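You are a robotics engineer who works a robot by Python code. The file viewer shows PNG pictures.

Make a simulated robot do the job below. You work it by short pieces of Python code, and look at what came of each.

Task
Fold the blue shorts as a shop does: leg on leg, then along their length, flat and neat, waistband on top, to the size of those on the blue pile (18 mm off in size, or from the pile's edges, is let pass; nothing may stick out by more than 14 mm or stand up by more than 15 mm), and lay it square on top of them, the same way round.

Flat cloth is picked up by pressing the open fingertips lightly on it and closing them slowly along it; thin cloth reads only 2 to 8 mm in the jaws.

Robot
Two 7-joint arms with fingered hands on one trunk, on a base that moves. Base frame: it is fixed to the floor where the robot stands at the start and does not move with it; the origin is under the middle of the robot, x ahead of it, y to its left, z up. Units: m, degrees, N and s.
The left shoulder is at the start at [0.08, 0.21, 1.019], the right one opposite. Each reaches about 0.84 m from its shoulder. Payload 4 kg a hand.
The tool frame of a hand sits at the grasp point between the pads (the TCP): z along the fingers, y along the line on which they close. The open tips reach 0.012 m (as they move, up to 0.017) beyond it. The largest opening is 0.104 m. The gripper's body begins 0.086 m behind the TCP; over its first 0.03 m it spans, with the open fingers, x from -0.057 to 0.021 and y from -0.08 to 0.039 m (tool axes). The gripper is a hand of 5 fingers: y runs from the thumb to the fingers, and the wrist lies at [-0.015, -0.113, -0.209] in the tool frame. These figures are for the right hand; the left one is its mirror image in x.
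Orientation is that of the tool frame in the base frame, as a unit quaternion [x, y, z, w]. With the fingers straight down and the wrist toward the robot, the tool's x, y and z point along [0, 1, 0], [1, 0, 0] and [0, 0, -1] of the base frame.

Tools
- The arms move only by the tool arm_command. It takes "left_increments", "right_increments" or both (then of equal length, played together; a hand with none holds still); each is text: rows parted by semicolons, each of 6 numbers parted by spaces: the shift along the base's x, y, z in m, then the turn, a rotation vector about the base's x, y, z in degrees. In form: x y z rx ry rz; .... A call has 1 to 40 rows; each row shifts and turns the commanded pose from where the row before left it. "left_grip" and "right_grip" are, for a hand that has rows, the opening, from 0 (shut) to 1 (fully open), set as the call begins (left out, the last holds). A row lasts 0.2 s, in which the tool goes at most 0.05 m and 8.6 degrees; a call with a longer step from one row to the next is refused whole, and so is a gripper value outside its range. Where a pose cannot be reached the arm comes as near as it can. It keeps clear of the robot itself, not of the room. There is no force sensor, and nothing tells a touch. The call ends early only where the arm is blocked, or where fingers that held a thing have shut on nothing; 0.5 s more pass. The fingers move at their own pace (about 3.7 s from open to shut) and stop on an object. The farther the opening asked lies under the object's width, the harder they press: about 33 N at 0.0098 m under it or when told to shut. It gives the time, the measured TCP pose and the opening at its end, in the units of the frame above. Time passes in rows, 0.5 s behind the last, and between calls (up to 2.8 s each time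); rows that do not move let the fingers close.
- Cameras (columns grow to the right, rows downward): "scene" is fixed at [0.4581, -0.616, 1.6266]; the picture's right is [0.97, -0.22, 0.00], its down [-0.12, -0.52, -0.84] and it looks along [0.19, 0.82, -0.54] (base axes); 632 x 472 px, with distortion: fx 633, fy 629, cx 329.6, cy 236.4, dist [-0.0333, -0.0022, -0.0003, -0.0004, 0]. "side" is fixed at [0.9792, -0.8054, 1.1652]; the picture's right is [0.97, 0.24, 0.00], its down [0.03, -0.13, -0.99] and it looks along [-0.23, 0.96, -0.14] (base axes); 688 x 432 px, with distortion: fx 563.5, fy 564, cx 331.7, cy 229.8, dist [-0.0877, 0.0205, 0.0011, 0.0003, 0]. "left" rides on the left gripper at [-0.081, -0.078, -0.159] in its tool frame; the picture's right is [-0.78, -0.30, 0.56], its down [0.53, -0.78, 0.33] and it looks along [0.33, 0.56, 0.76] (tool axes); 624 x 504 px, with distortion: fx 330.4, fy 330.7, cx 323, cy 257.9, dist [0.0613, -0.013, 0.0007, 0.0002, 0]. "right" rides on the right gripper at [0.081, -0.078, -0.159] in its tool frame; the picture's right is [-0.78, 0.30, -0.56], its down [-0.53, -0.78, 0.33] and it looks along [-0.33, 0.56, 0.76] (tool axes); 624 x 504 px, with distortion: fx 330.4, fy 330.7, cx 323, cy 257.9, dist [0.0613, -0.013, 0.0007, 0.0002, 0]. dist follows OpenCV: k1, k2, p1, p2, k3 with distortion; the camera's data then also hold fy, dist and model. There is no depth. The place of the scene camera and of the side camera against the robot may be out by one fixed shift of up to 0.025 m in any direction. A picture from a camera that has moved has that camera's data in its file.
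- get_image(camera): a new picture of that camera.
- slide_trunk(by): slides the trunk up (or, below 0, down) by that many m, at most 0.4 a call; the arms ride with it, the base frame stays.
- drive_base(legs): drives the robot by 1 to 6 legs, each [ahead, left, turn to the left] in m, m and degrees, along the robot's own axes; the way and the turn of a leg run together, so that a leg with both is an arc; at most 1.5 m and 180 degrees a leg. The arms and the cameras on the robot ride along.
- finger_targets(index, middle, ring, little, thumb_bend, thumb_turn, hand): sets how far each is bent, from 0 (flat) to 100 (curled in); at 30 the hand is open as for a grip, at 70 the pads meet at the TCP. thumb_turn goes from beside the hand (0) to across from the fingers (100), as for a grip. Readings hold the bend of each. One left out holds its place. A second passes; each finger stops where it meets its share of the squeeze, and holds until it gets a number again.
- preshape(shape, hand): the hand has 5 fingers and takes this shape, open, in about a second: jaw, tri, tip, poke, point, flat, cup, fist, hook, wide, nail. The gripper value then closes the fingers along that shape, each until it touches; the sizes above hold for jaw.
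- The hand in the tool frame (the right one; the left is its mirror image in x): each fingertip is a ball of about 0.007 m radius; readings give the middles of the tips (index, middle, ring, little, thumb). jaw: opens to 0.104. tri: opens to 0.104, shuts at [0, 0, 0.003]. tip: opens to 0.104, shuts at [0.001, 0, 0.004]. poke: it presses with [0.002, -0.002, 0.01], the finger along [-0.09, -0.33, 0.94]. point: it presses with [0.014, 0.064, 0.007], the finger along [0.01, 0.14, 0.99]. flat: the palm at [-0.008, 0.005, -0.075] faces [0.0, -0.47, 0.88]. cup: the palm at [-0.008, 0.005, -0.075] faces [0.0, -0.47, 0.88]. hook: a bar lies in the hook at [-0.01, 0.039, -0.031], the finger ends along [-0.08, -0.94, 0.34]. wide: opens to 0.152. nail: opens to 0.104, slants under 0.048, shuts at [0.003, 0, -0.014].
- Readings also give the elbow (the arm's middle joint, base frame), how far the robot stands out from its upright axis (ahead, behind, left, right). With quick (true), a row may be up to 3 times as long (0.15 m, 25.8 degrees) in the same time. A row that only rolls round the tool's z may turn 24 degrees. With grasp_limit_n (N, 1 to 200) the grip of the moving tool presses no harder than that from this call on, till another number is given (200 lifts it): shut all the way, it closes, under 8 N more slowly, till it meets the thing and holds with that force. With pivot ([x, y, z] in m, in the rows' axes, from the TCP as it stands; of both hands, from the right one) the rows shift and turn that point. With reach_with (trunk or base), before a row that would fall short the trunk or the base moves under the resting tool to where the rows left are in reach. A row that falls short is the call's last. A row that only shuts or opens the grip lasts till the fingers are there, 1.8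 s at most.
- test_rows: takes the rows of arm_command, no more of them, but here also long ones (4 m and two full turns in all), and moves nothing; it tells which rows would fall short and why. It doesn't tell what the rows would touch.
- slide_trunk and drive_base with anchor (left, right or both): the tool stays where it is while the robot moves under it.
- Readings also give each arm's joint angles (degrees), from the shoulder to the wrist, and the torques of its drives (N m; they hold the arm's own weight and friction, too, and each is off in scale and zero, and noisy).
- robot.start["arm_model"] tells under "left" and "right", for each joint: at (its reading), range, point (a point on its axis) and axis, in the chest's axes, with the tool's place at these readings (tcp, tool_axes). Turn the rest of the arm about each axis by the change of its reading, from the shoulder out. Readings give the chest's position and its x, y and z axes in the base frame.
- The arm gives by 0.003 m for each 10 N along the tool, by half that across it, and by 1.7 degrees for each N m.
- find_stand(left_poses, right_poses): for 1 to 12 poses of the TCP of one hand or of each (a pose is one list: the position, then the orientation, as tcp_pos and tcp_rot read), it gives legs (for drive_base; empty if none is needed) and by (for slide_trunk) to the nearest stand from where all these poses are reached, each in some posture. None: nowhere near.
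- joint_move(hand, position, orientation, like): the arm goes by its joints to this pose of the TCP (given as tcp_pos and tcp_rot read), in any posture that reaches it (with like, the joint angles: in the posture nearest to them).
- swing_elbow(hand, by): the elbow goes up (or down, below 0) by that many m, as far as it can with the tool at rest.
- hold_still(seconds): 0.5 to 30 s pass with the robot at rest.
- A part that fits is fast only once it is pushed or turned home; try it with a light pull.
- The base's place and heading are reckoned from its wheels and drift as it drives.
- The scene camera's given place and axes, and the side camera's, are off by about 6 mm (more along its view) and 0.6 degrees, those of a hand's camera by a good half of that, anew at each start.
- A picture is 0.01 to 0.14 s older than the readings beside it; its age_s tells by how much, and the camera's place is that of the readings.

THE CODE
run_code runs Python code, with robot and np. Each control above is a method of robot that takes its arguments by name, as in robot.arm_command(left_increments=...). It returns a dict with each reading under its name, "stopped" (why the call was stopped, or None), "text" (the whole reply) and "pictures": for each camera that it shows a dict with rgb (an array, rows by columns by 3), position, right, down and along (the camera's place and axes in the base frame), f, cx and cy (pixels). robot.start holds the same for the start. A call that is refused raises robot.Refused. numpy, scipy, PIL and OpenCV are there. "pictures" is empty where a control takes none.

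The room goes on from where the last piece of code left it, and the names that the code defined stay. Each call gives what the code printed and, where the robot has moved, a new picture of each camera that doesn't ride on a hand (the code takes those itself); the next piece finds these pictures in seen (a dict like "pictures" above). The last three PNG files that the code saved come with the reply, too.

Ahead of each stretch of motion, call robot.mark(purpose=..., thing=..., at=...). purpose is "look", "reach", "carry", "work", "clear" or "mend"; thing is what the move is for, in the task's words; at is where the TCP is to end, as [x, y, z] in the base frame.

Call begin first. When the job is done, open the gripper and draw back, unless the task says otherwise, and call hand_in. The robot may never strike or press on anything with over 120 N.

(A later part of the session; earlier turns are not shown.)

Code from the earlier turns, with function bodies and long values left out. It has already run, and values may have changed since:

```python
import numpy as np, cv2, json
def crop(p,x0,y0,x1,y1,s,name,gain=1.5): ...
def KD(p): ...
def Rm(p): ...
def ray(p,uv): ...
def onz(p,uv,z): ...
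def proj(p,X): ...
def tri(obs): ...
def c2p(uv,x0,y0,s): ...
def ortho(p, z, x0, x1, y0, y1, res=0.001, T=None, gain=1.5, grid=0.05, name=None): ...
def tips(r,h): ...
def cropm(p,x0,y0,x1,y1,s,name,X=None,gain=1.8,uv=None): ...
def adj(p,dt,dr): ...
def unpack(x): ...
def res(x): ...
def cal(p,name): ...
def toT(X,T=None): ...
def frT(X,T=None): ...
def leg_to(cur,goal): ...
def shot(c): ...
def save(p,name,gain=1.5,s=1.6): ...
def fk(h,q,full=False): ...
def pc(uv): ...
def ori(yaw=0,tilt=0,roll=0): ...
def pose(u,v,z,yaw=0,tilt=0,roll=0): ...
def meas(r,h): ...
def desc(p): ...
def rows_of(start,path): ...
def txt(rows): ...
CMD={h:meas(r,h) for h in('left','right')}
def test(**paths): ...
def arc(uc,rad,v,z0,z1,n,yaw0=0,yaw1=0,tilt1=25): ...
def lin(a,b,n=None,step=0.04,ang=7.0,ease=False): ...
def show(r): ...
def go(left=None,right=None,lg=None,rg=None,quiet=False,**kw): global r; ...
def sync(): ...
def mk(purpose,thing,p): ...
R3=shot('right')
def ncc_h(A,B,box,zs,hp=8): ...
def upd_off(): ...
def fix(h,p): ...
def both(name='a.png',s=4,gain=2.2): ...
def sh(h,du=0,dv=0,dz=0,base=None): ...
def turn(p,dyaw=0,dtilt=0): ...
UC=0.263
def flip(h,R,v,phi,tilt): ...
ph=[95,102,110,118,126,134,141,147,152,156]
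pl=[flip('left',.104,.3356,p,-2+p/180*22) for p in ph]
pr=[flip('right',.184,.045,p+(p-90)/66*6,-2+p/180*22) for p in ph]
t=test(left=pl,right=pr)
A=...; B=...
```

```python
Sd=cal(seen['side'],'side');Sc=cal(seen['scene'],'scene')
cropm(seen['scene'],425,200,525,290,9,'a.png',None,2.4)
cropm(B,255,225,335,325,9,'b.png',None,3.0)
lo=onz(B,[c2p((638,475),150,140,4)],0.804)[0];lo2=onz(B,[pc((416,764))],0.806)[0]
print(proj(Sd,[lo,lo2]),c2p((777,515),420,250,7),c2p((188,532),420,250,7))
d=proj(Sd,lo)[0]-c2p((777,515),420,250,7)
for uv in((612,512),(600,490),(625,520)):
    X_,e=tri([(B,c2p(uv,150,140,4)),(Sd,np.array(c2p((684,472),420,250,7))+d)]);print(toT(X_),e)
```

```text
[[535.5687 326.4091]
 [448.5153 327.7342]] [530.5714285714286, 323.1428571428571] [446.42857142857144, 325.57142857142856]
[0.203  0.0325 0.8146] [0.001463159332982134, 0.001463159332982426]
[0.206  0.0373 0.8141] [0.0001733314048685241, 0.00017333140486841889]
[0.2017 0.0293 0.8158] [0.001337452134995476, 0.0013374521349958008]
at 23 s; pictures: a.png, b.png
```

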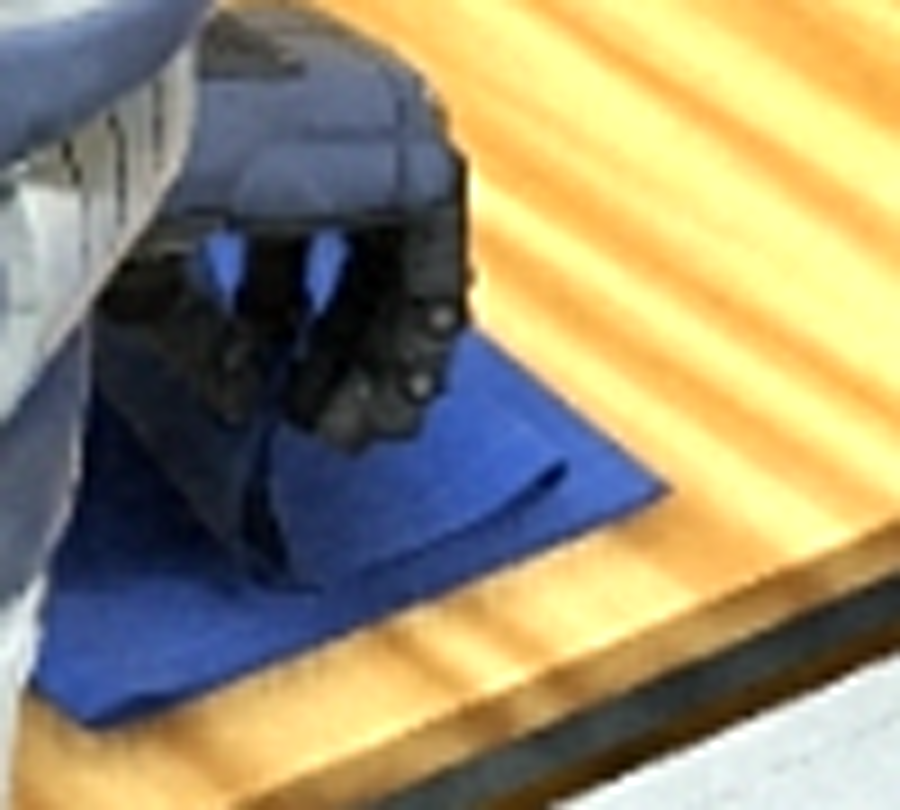

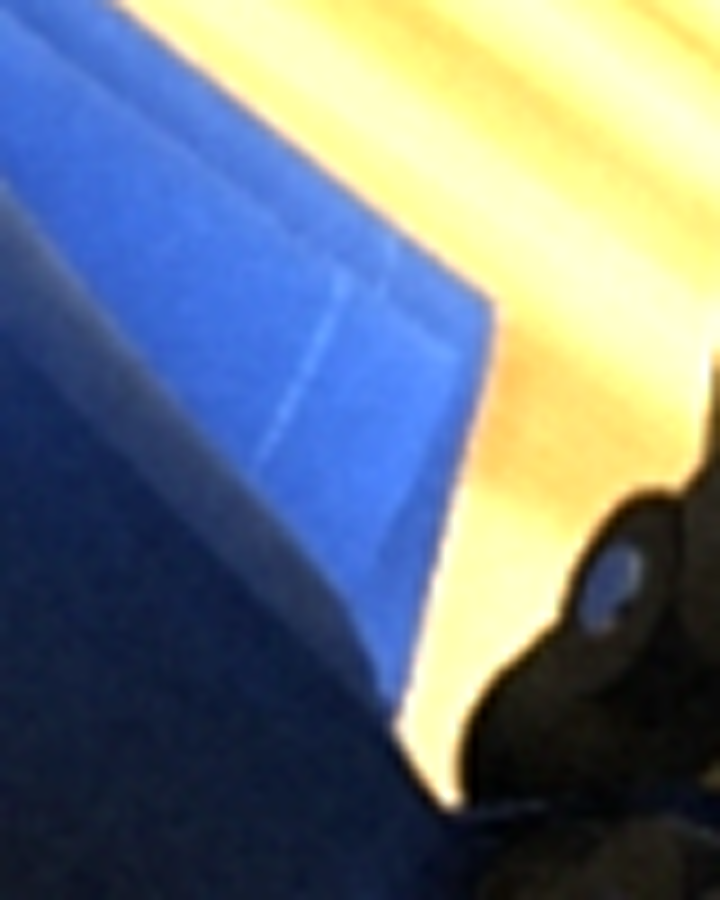

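```python
upd_off()
pr=[fix('right',pose(u,.041,z,0,t)) for u,z,t in[(.104,.890,17),(.122,.910,16),(.143,.932,15),(.165,.954,14),(.187,.974,13),(.207,.987,12),(.220,.991,11),(.226,.990,11)]]
pl=[fix('left',pose(u,.3356,z,0,t)) for u,z,t in[(.175,.867,17),(.182,.874,16),(.190,.882,15),(.200,.891,14),(.211,.900,13),(.222,.908,12),(.232,.912,11),(.238,.913,11)]]
mk('mend','blue shorts: leg on leg',pr[-1])
go(left=pl,right=pr)
A,B=shot('left'),shot('right');save(B,'b.png')
Sd=cal(shot('side'),'side');Sc=cal(shot('scene'),'scene')
cropm(Sd,430,225,570,340,7,'a.png',None,2.2);cropm(Sc,425,150,545,290,7,'c.png',None,2.4)
```

```text
t 25.1 stopped None
left [ 0.2387  0.3355  0.9126 -0.0191 11.1553 -0.1806] err [-0.9 -2.2  2.1] w 0.0 bend [69.0, 71.0, 72.0, 72.0, 72.0, 100.0] elbow [-0.105  0.547  0.973]
    q [42.2, 66.3, -70.7, 104.7, 39.1, -75.8, 39.6] tq [1.55, 10.41, 4.45, 1.58, -1.14, 0.55, -0.09]
right [ 0.2264  0.0405  0.9893 -0.0156 10.9034 -0.2218] err [-1.  -3.3  1.8] w 0.0 bend [69.0, 72.0, 72.0, 72.0, 68.0, 100.0] elbow [-0.077  0.149  0.945]
    q [-55.8, 61.7, 46.9, 118.4, -53.9, -95.7, -21.6] tq [0.27, 11.85, -2.99, 2.63, 0.02, 0.84, -0.13]
at 26 s; pictures: scene, side, b.png, a.png, c.png
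```

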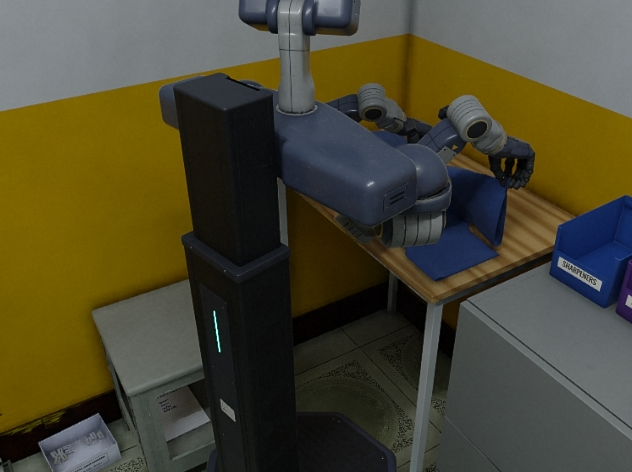

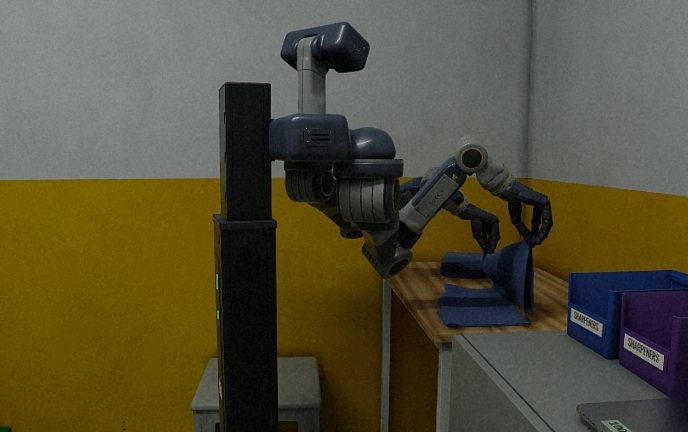

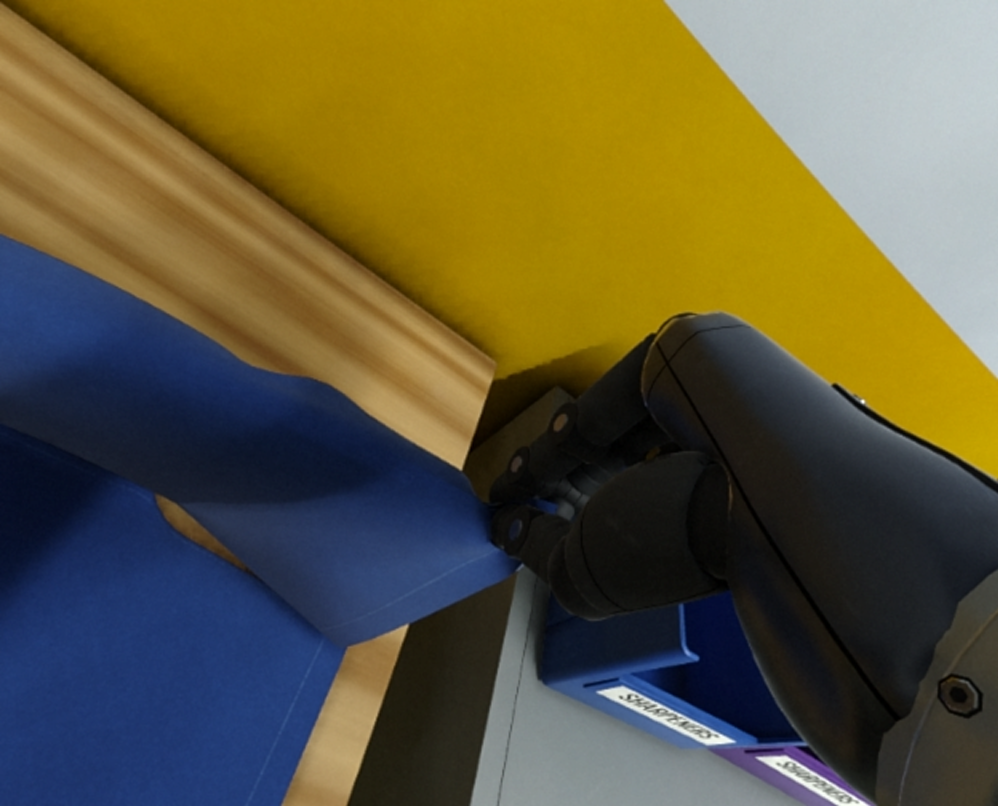

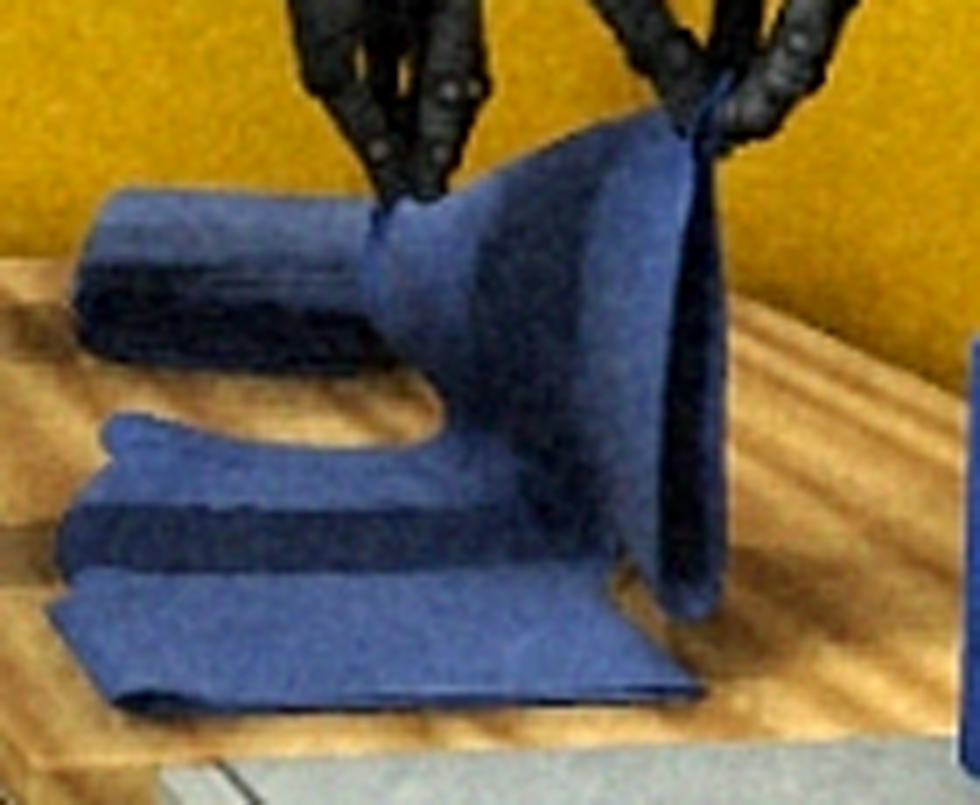

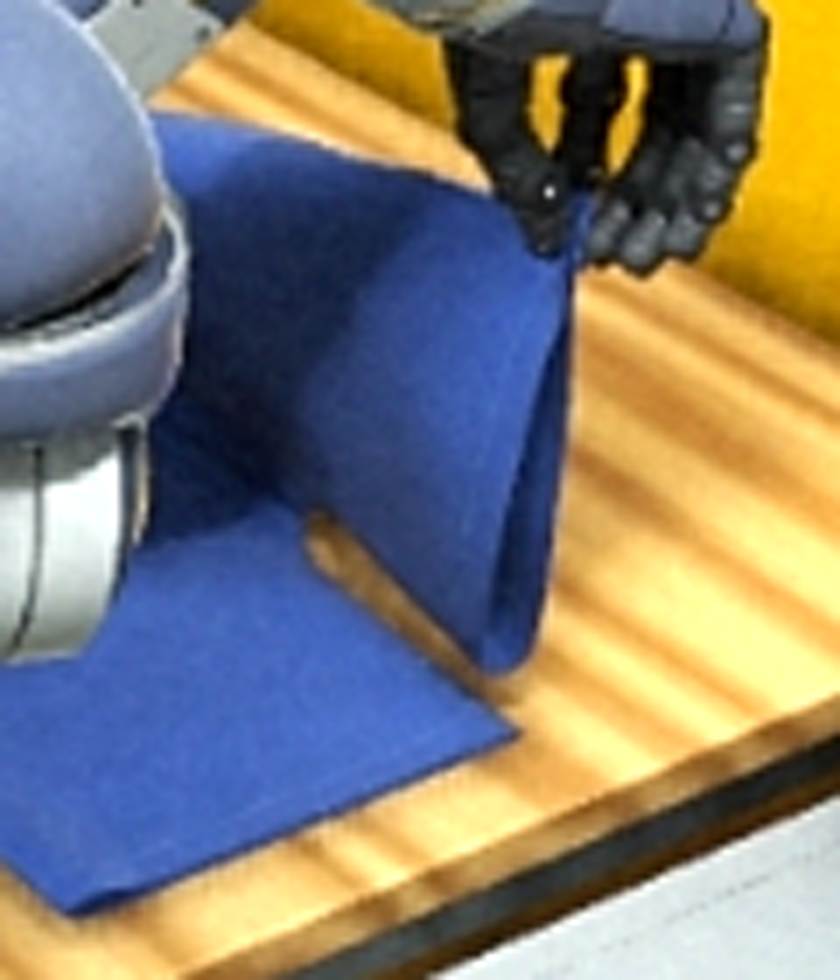

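```python
upd_off()
pr=[fix('right',pose(u,v,z,0,t)) for u,v,z,t in[(.230,.039,.981,11),(.232,.038,.970,11),(.231,.038,.962,11),(.219,.038,.957,12),(.201,.039,.948,13),(.181,.040,.932,14),(.159,.041,.911,15),(.137,.042,.889,16),(.116,.043,.868,17),(.098,.043,.851,18),(.087,.043,.841,18)]]
pl=[fix('left',pose(u,.336,z,0,t)) for u,z,t in[(.239,.910,11),(.238,.906,11),(.235,.902,11),(.228,.898,12),(.219,.893,13),(.208,.885,14),(.197,.876,15),(.186,.866,16),(.176,.856,17),(.168,.848,18),(.164,.843,18)]]
mk('work','blue shorts: leg on leg',pr[-1])
go(left=pl,right=pr)
A,B=shot('left'),shot('right')
Sd=cal(shot('side'),'side');Sc=cal(shot('scene'),'scene')
cropm(Sd,420,250,560,340,7,'a.png',None,2.2);cropm(B,20,100,400,430,3,'b.png',None,2.4);cropm(A,290,130,620,460,3,'c.png',None,2.2)
```

```text
t 28.6 stopped None
left [ 0.1636  0.3349  0.8431  0.1157 17.7842 -0.1291] err [-1.3 -3.3  2.2] w 0.0 bend [69.0, 71.0, 72.0, 72.0, 72.0, 100.0] elbow [-0.216  0.54   0.902]
    q [64.7, 48.9, -92.6, 121.7, 17.4, -65.5, 41.8] tq [1.43, 7.64, 3.84, 3.7, -0.97, 0.73, -0.09]
right [ 0.087   0.0425  0.841   0.0246 17.9826  0.0205] err [-1.  -3.8  1.8] w 0.0 bend [69.0, 72.0, 72.0, 72.0, 68.0, 100.0] elbow [-0.129 -0.207  0.821]
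    q [-100.8, -19.9, 46.2, 139.4, -37.5, -100.6, 55.6] tq [0.21, -0.9, 0.45, 6.1, -0.75, 0.2, -0.18]
at 29 s; pictures: scene, side, a.png, b.png, c.png
```

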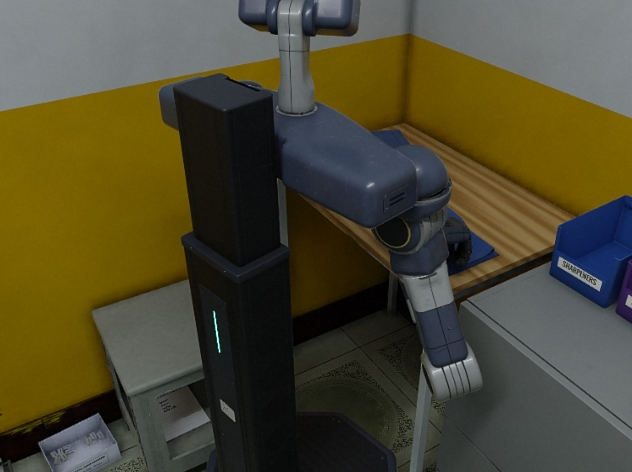

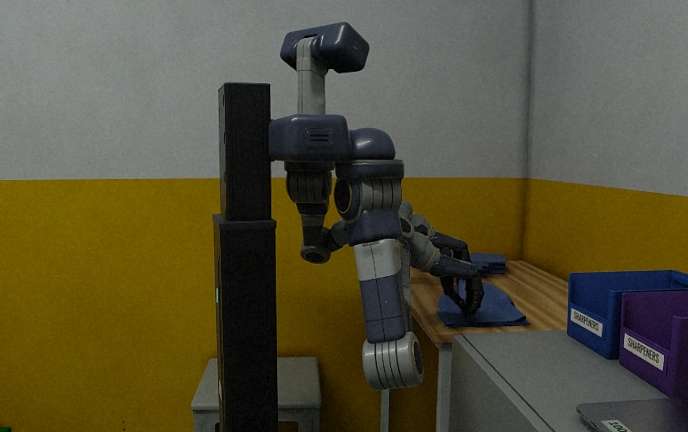

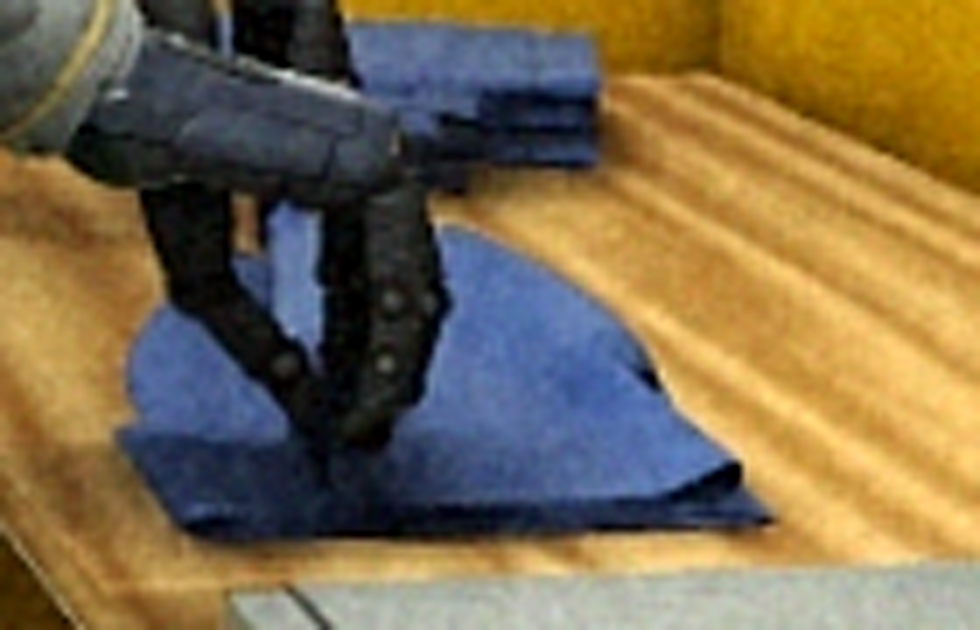

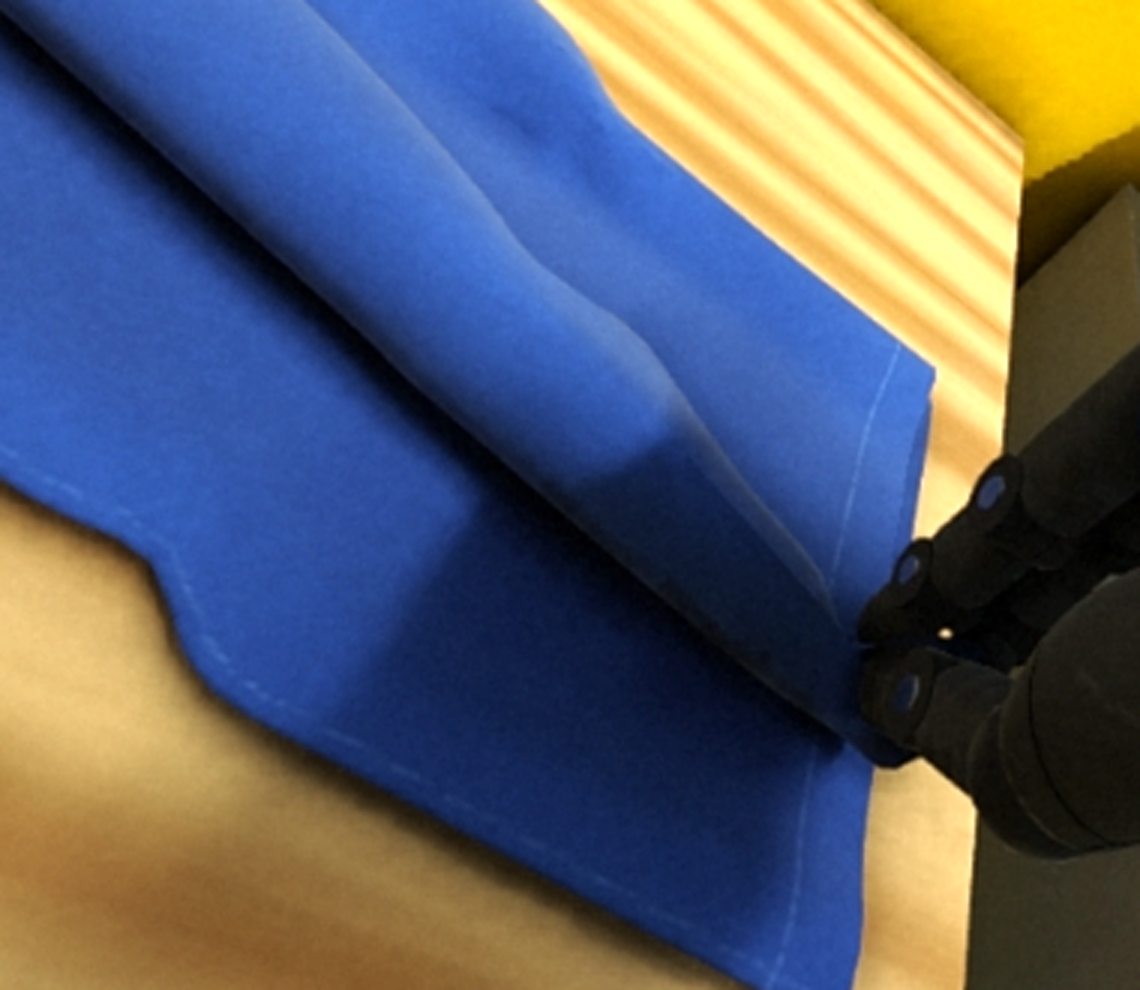

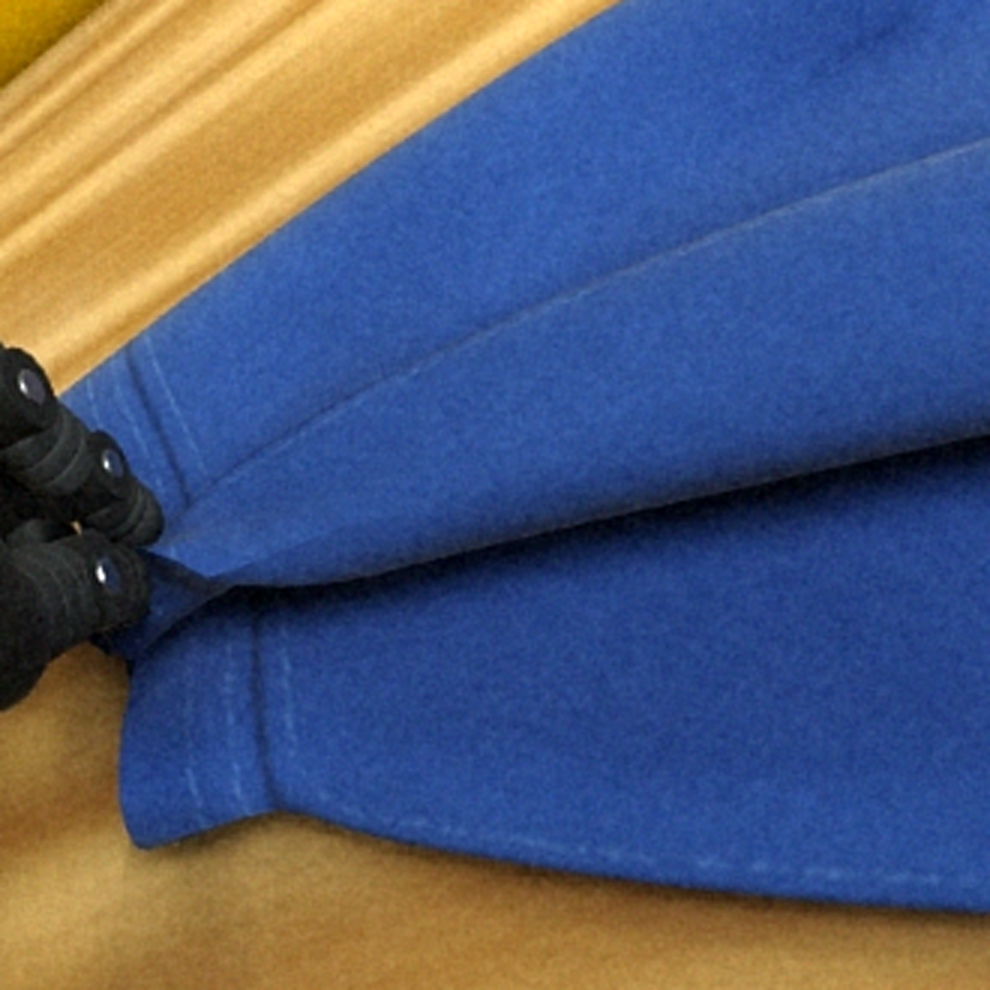

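```python
upd_off()
pr=lin(CMD['right'],fix('right',pose(.070,.043,.831,0,36)),5)
pl=lin(CMD['left'],fix('left',pose(.154,.334,.838,0,42)),5)
t=test(left=pl,right=pr)
if 'every row' in t['text']:
    go(left=pl,right=pr)
    A,B=shot('left'),shot('right')
    Sd=cal(shot('side'),'side')
    cropm(Sd,420,250,560,340,7,'a.png',None,2.2);save(B,'b.png',2);save(A,'c.png',2)
```

```text
every row is in reach
left fingertips at the last pose, as now bent (base frame): [[0.961, 0.7, 0.837], [0.954, 0.716, 0.835], [0.945, 0.73, 0.837], [0.932, 0.743, 0.847], [0.95, 0.705, 0.831]]
right fingertips at the last pose, as now bent (base frame): [[0.968, 0.41, 0.829], [0.971, 0.392, 0.827], [0.974, 0.376, 0.831], [0.973, 0.359, 0.841], [0.96, 0.402, 0.824]]
t 30.2 stopped None
left [ 0.1538  0.3341  0.8388 -0.1195 42.0141  0.2276] err [-1.5 -3.2  3. ] w 0.0 bend [69.0, 71.0, 72.0, 72.0, 72.0, 100.0] elbow [-0.336  0.48   0.863]
    q [101.1, 35.9, -128.0, 122.2, -26.2, -30.6, 54.6] tq [0.63, 3.46, 3.29, 5.5, -0.69, 0.44, -0.08]
right [ 0.0699  0.0435  0.8313 -0.0898 35.9478 -0.1036] err [-1.1 -3.3  2.1] w 0.0 bend [69.0, 72.0, 72.0, 72.0, 68.0, 100.0] elbow [-0.11  -0.258  0.852]
    q [-97.4, -31.0, 17.0, 132.1, -65.7, -99.9, 80.2] tq [0.74, -1.92, 0.29, 6.22, -0.91, -0.24, -0.13]
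at 30 s; pictures: scene, side, a.png, b.png, c.png
```

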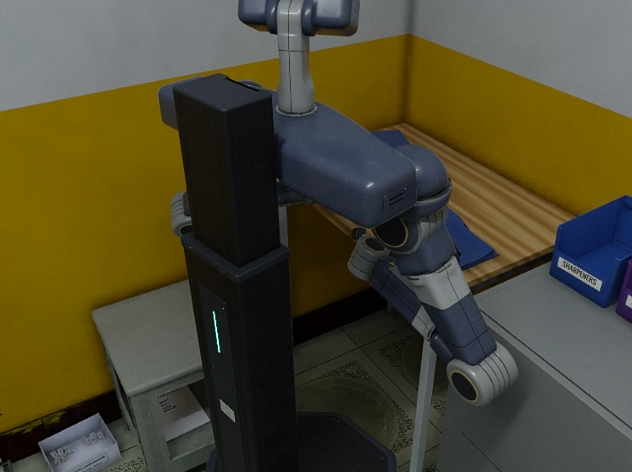

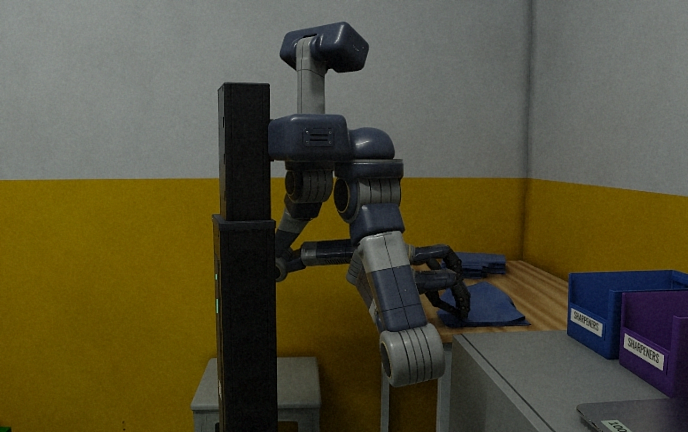

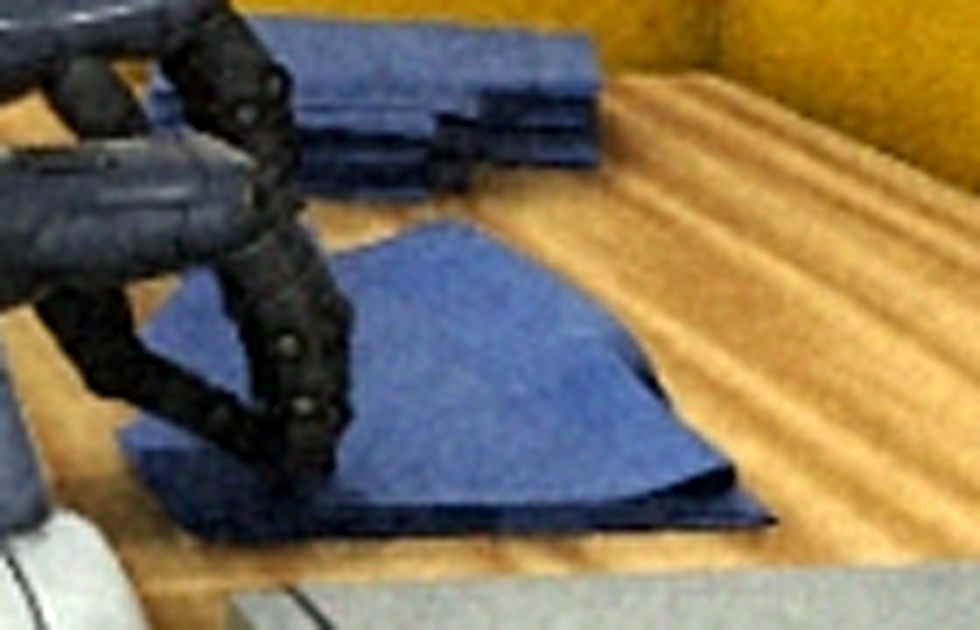

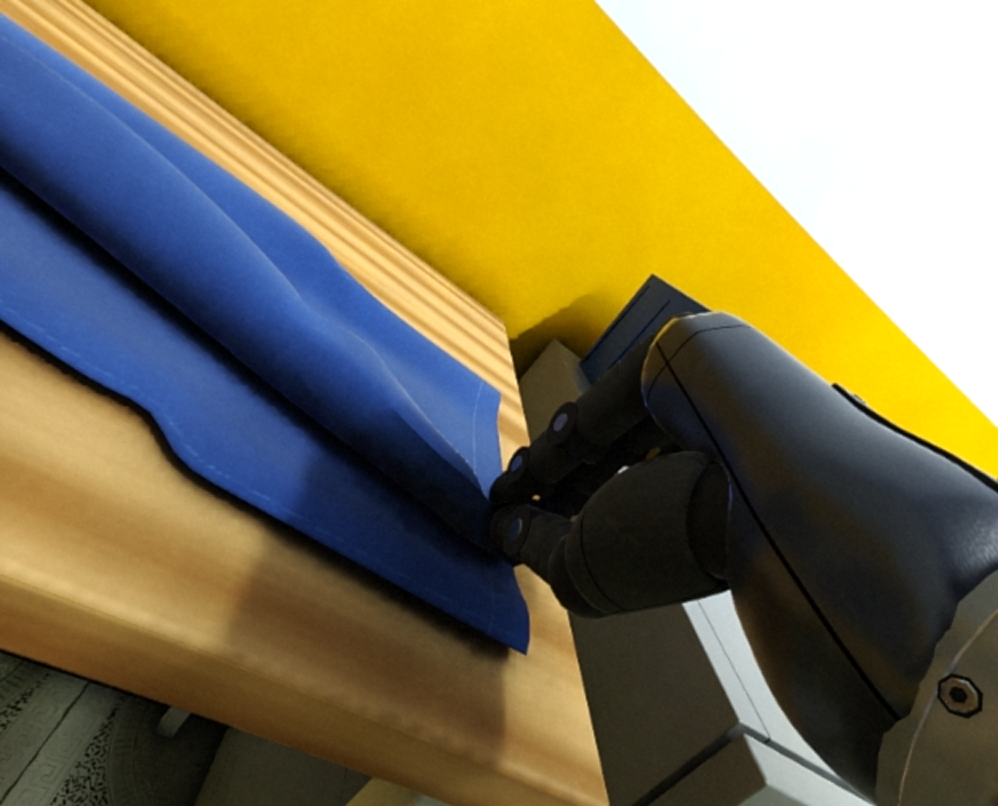

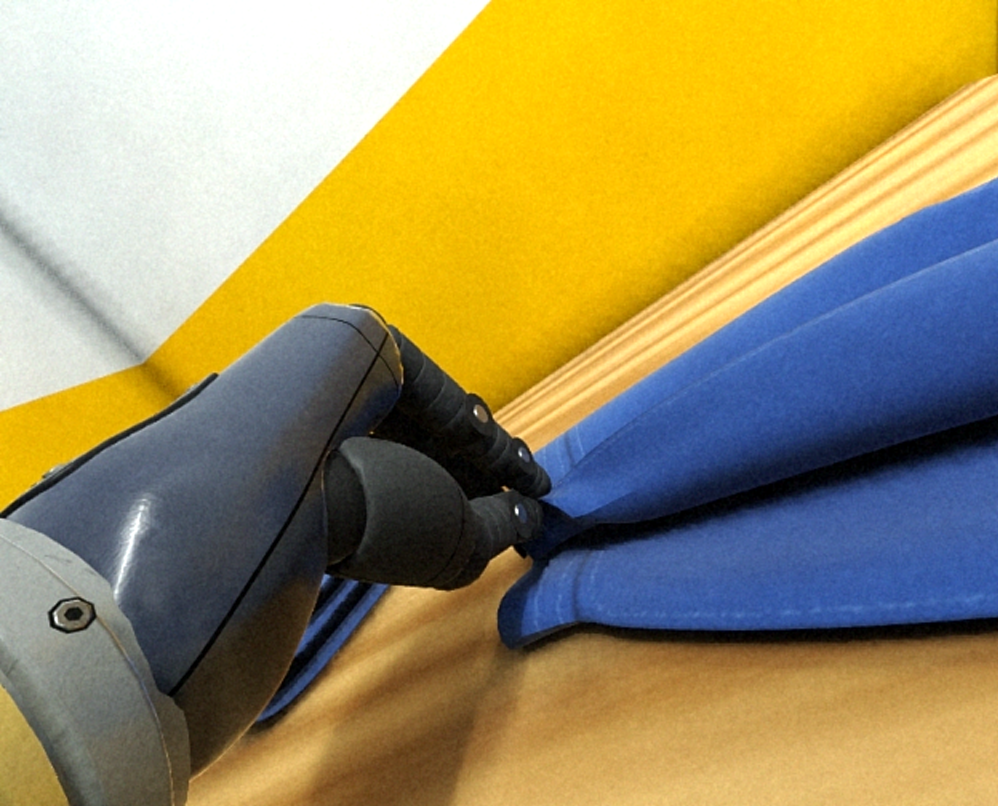

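```python
mk('clear','blue shorts',sh('right',du=-.03,dz=.01))
pl=[sh('left',du=-.0015*i,dz=.0006*i) for i in range(1,8)];pr=[sh('right',du=-.0015*i,dz=.0006*i) for i in range(1,8)]
go(left=pl,right=pr,lg=.28,rg=.28)
A,B=shot('left'),shot('right')
Sd=cal(shot('side'),'side')
cropm(Sd,420,250,560,340,7,'a.png',None,2.2);save(B,'b.png',2);save(A,'c.png',2)
```

```text
t 32.7 stopped None
left [ 0.1435  0.3348  0.8424  0.0691 41.8557  0.1833] err [-1.4 -2.4  2.4] w 0.0304 bend [59.0, 59.0, 59.0, 59.0, 58.0, 100.0] elbow [-0.326  0.521  0.894]
    q [94.6, 44.6, -128.6, 124.2, -34.1, -35.5, 69.9] tq [0.49, 3.72, 2.93, 5.83, -0.74, 0.48, 0.0]
right [ 0.0592  0.0441  0.8353  0.0196 35.9684 -0.1391] err [-1.4 -2.7  1.9] w 0.0295 bend [59.0, 58.0, 59.0, 59.0, 58.0, 100.0] elbow [-0.143 -0.257  0.846]
    q [-85.2, -28.9, 6.2, 132.8, -70.9, -96.6, 77.3] tq [0.1, -1.22, 0.0, 6.51, -1.03, 0.09, -0.05]
at 33 s; pictures: scene, side, a.png, b.png, c.png
```

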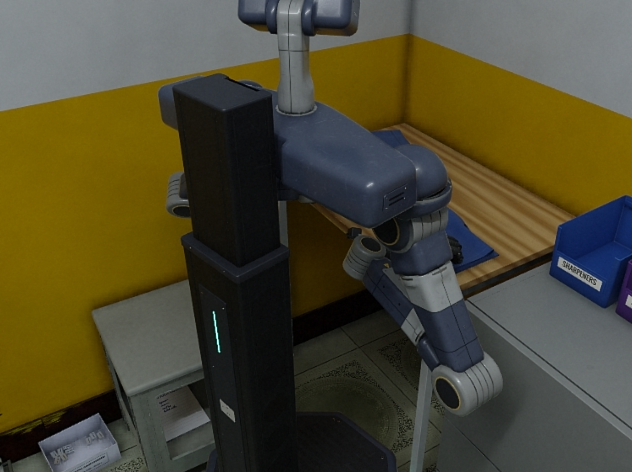

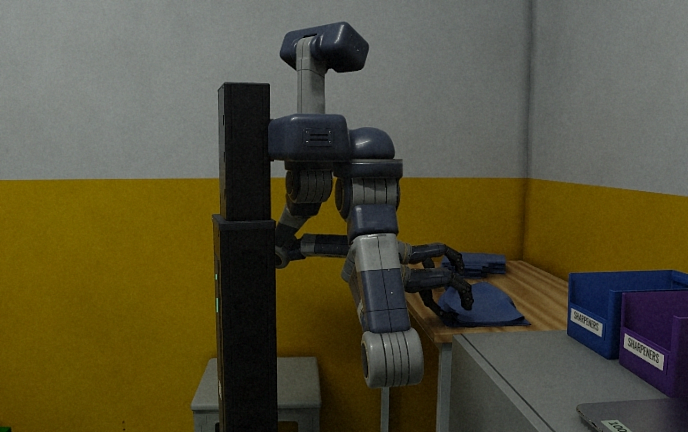

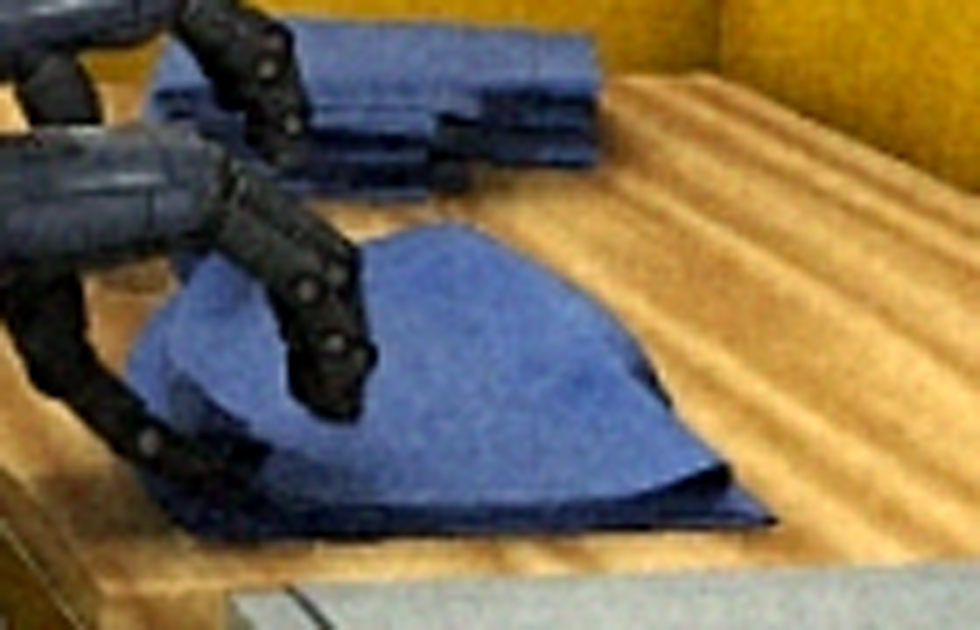

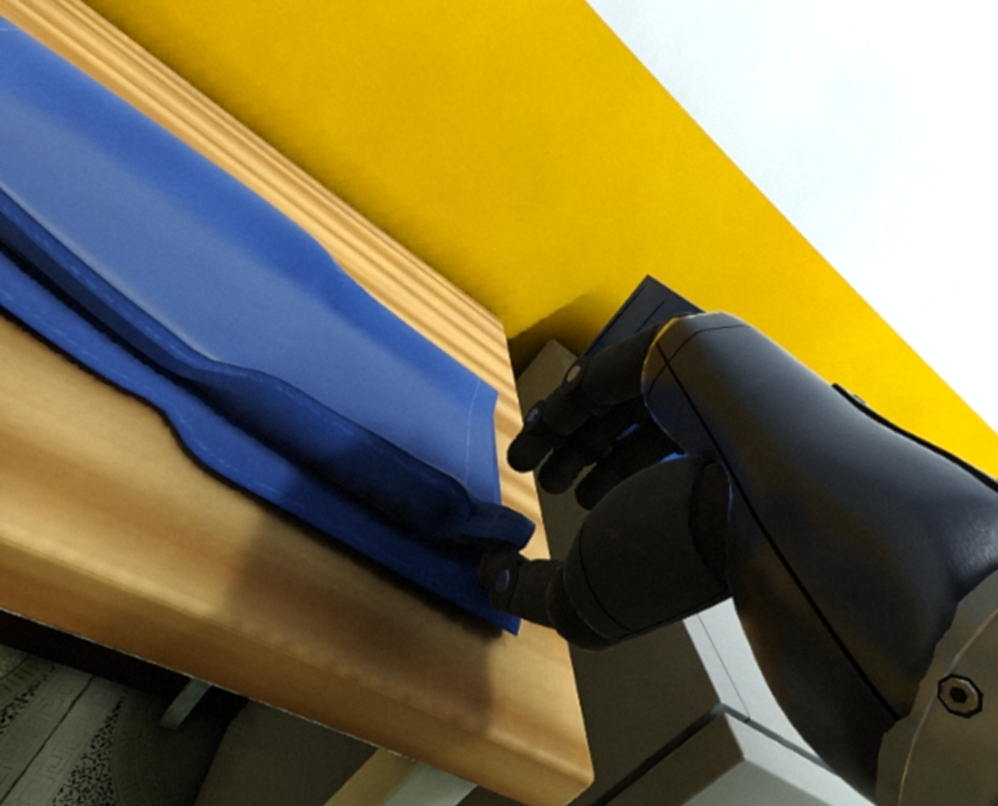

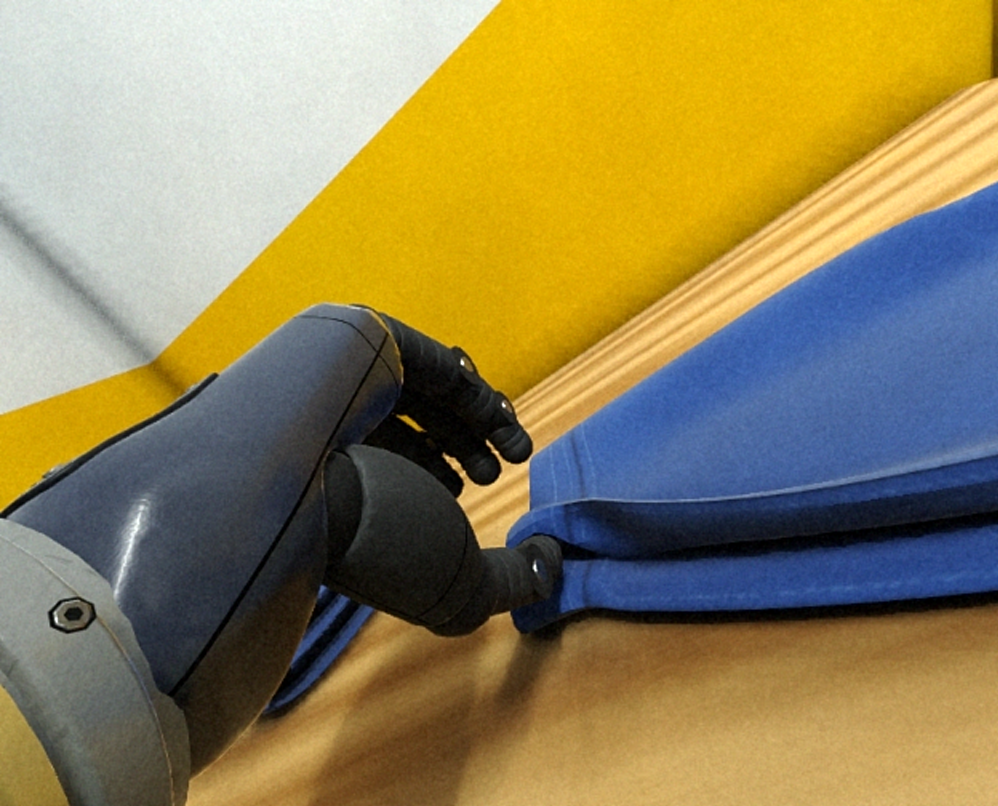

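```python
pl=[sh('left',du=-.008*i,dz=.0005*i) for i in range(1,5)];pr=[sh('right',du=-.007*i,dz=.0005*i) for i in range(1,5)]
pl+=lin(pl[-1],pose(.108,.345,.875,0,36),2);pr+=lin(pr[-1],pose(.032,.047,.868,0,30),2)
pl+=lin(pl[-1],pose(.14,.40,.95,-25,12),6);pr+=lin(pr[-1],pose(.09,.08,.95,8,5),6)
mk('clear','blue shorts',pr[-1])
t=test(left=pl,right=pr)
if 'every row' in t['text']:
    go(left=pl,right=pr)
    A,B=shot('left'),shot('right')
    Sd=cal(shot('side'),'side')
    cropm(Sd,420,250,560,340,7,'a.png',None,2.2);save(B,'b.png',1.7);save(A,'c.png',1.7)
```

```text
left hand would fall short: row 10 (row 10: the arm would meet the robot's body; short by 0.014 m and 5.0 degrees; another posture of the arm reaches the last pose; with reach_with the robot looks for a place from which the rows are in reach)
right hand would fall short: row 8, 9, 10, 11, 12 (row 8: the arm would meet the robot's body; short by 0.014 m and 4.0 degrees; another posture of the arm reaches the last pose; with reach_with the robot looks for a place from which the rows are in reach)
left fingertips at the last pose, as now bent (base frame): [[0.939, 0.75, 0.953], [0.941, 0.767, 0.953], [0.942, 0.784, 0.956], [0.943, 0.799, 0.969], [0.897, 0.761, 0.944]]
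right fingertips at the last pose, as now bent (base frame): [[0.99, 0.455, 0.95], [0.998, 0.44, 0.95], [1.005, 0.425, 0.954], [1.012, 0.412, 0.967], [0.953, 0.43, 0.947]]
at 33 s; pictures: scene, side
```

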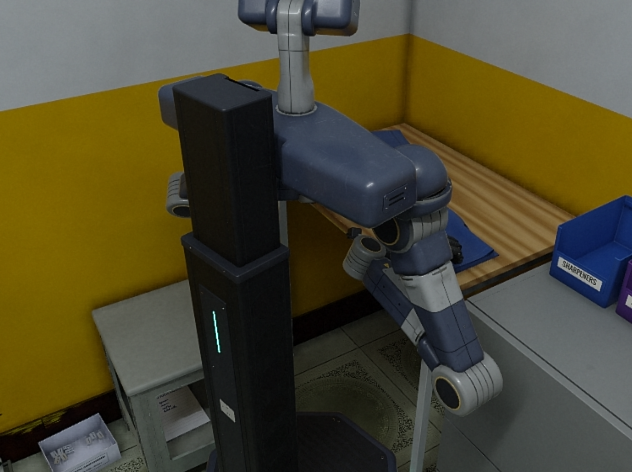

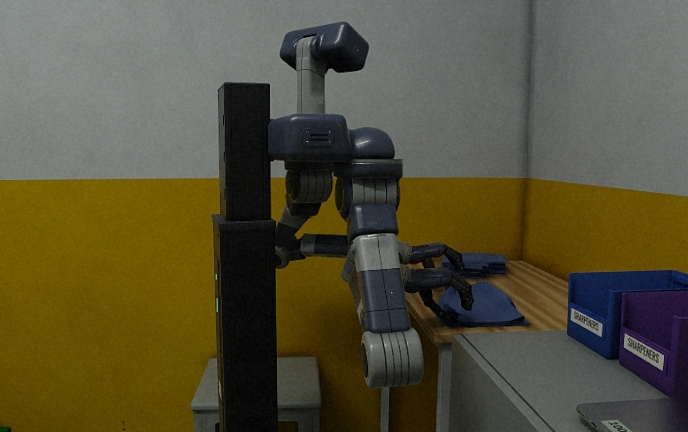

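```python
def tq(**paths):
    kw={h+'_increments':txt(rows_of(CMD[h],p)) for h,p in paths.items()}
    t=robot.test_rows(**kw);s='\n'.join(l for l in t['text'].split('\n') if 'fingertips' not in l);print(s);return 'every row' in s
pl0=[sh('left',du=-.008*i,dz=.0005*i) for i in range(1,5)];pr0=[sh('right',du=-.007*i,dz=.0005*i) for i in range(1,5)]
pr1=pr0+lin(pr0[-1],pose(.033,.048,.866,3,33),2)
for tgt in[(.16,.16,.90,30,15),(.14,.20,.91,45,15),(.12,.18,.92,40,20),(.17,.24,.90,70,5)]:
    p=pr1+lin(pr1[-1],pose(*tgt),12);print('R',tgt);tq(right=p)
pl1=pl0+lin(pl0[-1],pose(.110,.345,.875,0,38),2)
for tgt in[(.14,.52,.95,-30,15),(.12,.54,.96,-60,10),(.14,.50,.93,-45,20),(.16,.52,.96,-70,10)]:
    p=pl1+lin(pl1[-1],pose(*tgt),12);print('L',tgt);tq(left=p)
```

```text
R (0.16, 0.16, 0.9, 30, 15)
every row is in reach
R (0.14, 0.2, 0.91, 45, 15)
every row is in reach
R (0.12, 0.18, 0.92, 40, 20)
every row is in reach
R (0.17, 0.24, 0.9, 70, 5)
every row is in reach
L (0.14, 0.52, 0.95, -30, 15)
every row is in reach
L (0.12, 0.54, 0.96, -60, 10)
every row is in reach
L (0.14, 0.5, 0.93, -45, 20)
every row is in reach
L (0.16, 0.52, 0.96, -70, 10)
every row is in reach
at 33 s; pictures: scene, side
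```

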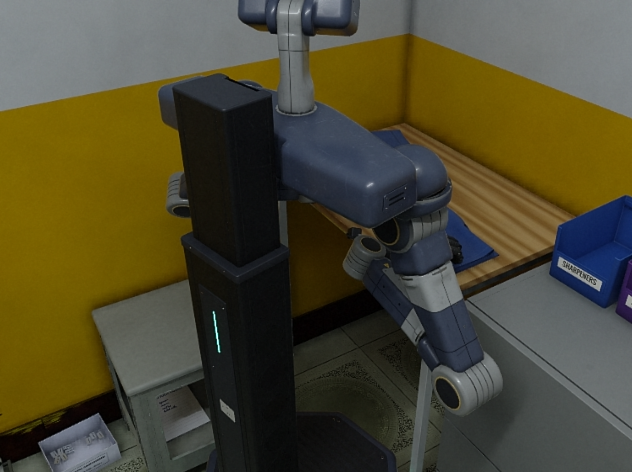

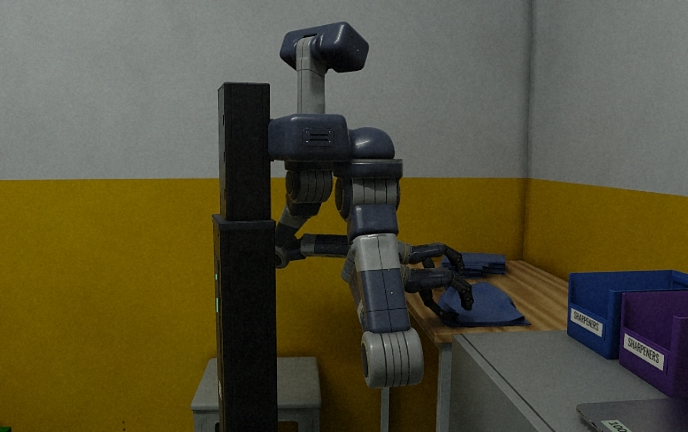

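```python
pr=pr1+lin(pr1[-1],pose(.125,.17,.935,45,18),12,ease=True)
pl=pl1+lin(pl1[-1],pose(.15,.50,.96,-72,10),12,ease=True)
mk('clear','blue shorts',pr[-1])
if tq(left=pl,right=pr):
    go(left=pl,right=pr)
    A,B=shot('left'),shot('right');A6,B6=A,B
    Sd=cal(shot('side'),'side')
    cropm(Sd,420,250,560,340,7,'a.png',None,2.2);save(B,'b.png',1.7);save(A,'c.png',1.7)
```

```text
right hand would fall short: row 10, 11, 12, 13, 14, 15, 16, 17, 18 (row 10: the arm would meet the robot's body; short by 0.014 m and 4.0 degrees; another posture of the arm reaches the last pose; with reach_with the robot looks for a place from which the rows are in reach)
at 33 s; pictures: scene, side
```

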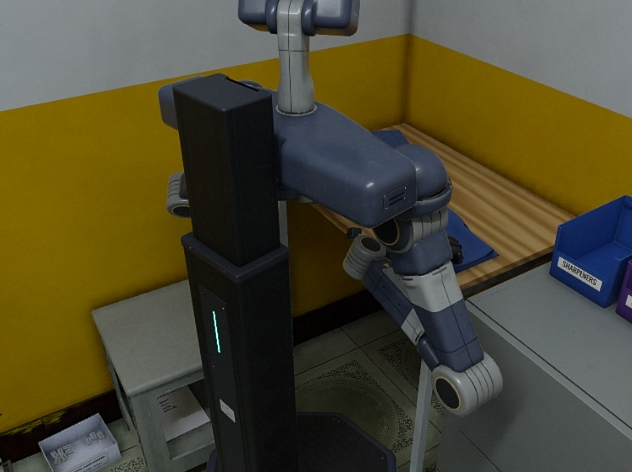

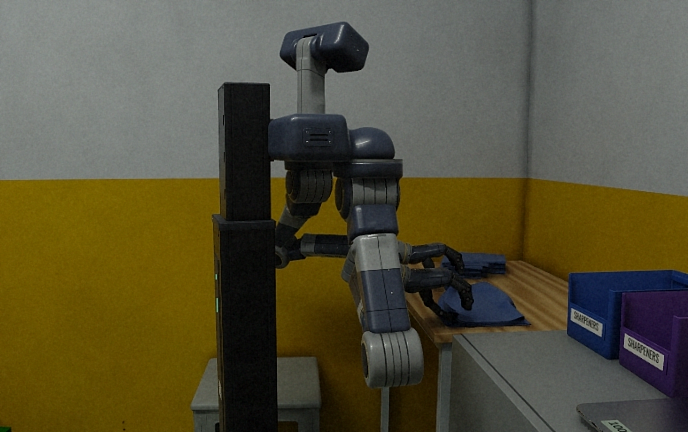

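```python
pr=pr1+lin(pr1[-1],pose(.14,.20,.915,45,16),12)
if tq(left=pl,right=pr):
    go(left=pl,right=pr)
    A,B=shot('left'),shot('right');A6,B6=A,B
    Sd=cal(shot('side'),'side')
    cropm(Sd,420,250,560,340,7,'a.png',None,2.2);save(B,'b.png',1.7);save(A,'c.png',1.7)
```

```text
every row is in reach
t 38.2 stopped None
left [  0.1488   0.4979   0.9611 -71.7268  10.2675  -0.0367] err [-1.2 -2.1  1.1] w 0.0301 bend [59.0, 59.0, 59.0, 59.0, 59.0, 100.0] elbow [-0.185  0.604  1.155]
    q [61.5, 100.4, -95.8, 63.1, -31.1, 84.3, 94.6] tq [0.04, 12.81, 4.55, -1.33, 0.87, 0.02, -0.05]
right [ 0.1384  0.1972  0.9168 45.0013 15.9271  0.0746] err [-1.6 -2.8  1.8] w 0.0295 bend [59.0, 58.0, 59.0, 59.0, 58.0, 100.0] elbow [-0.119  0.03   0.829]
    q [-55.1, 29.3, 30.8, 123.2, -4.5, -95.9, -15.2] tq [0.17, 9.74, -1.24, 4.5, 0.26, 0.74, 0.02]
at 38 s; pictures: scene, side, a.png, b.png, c.png
```

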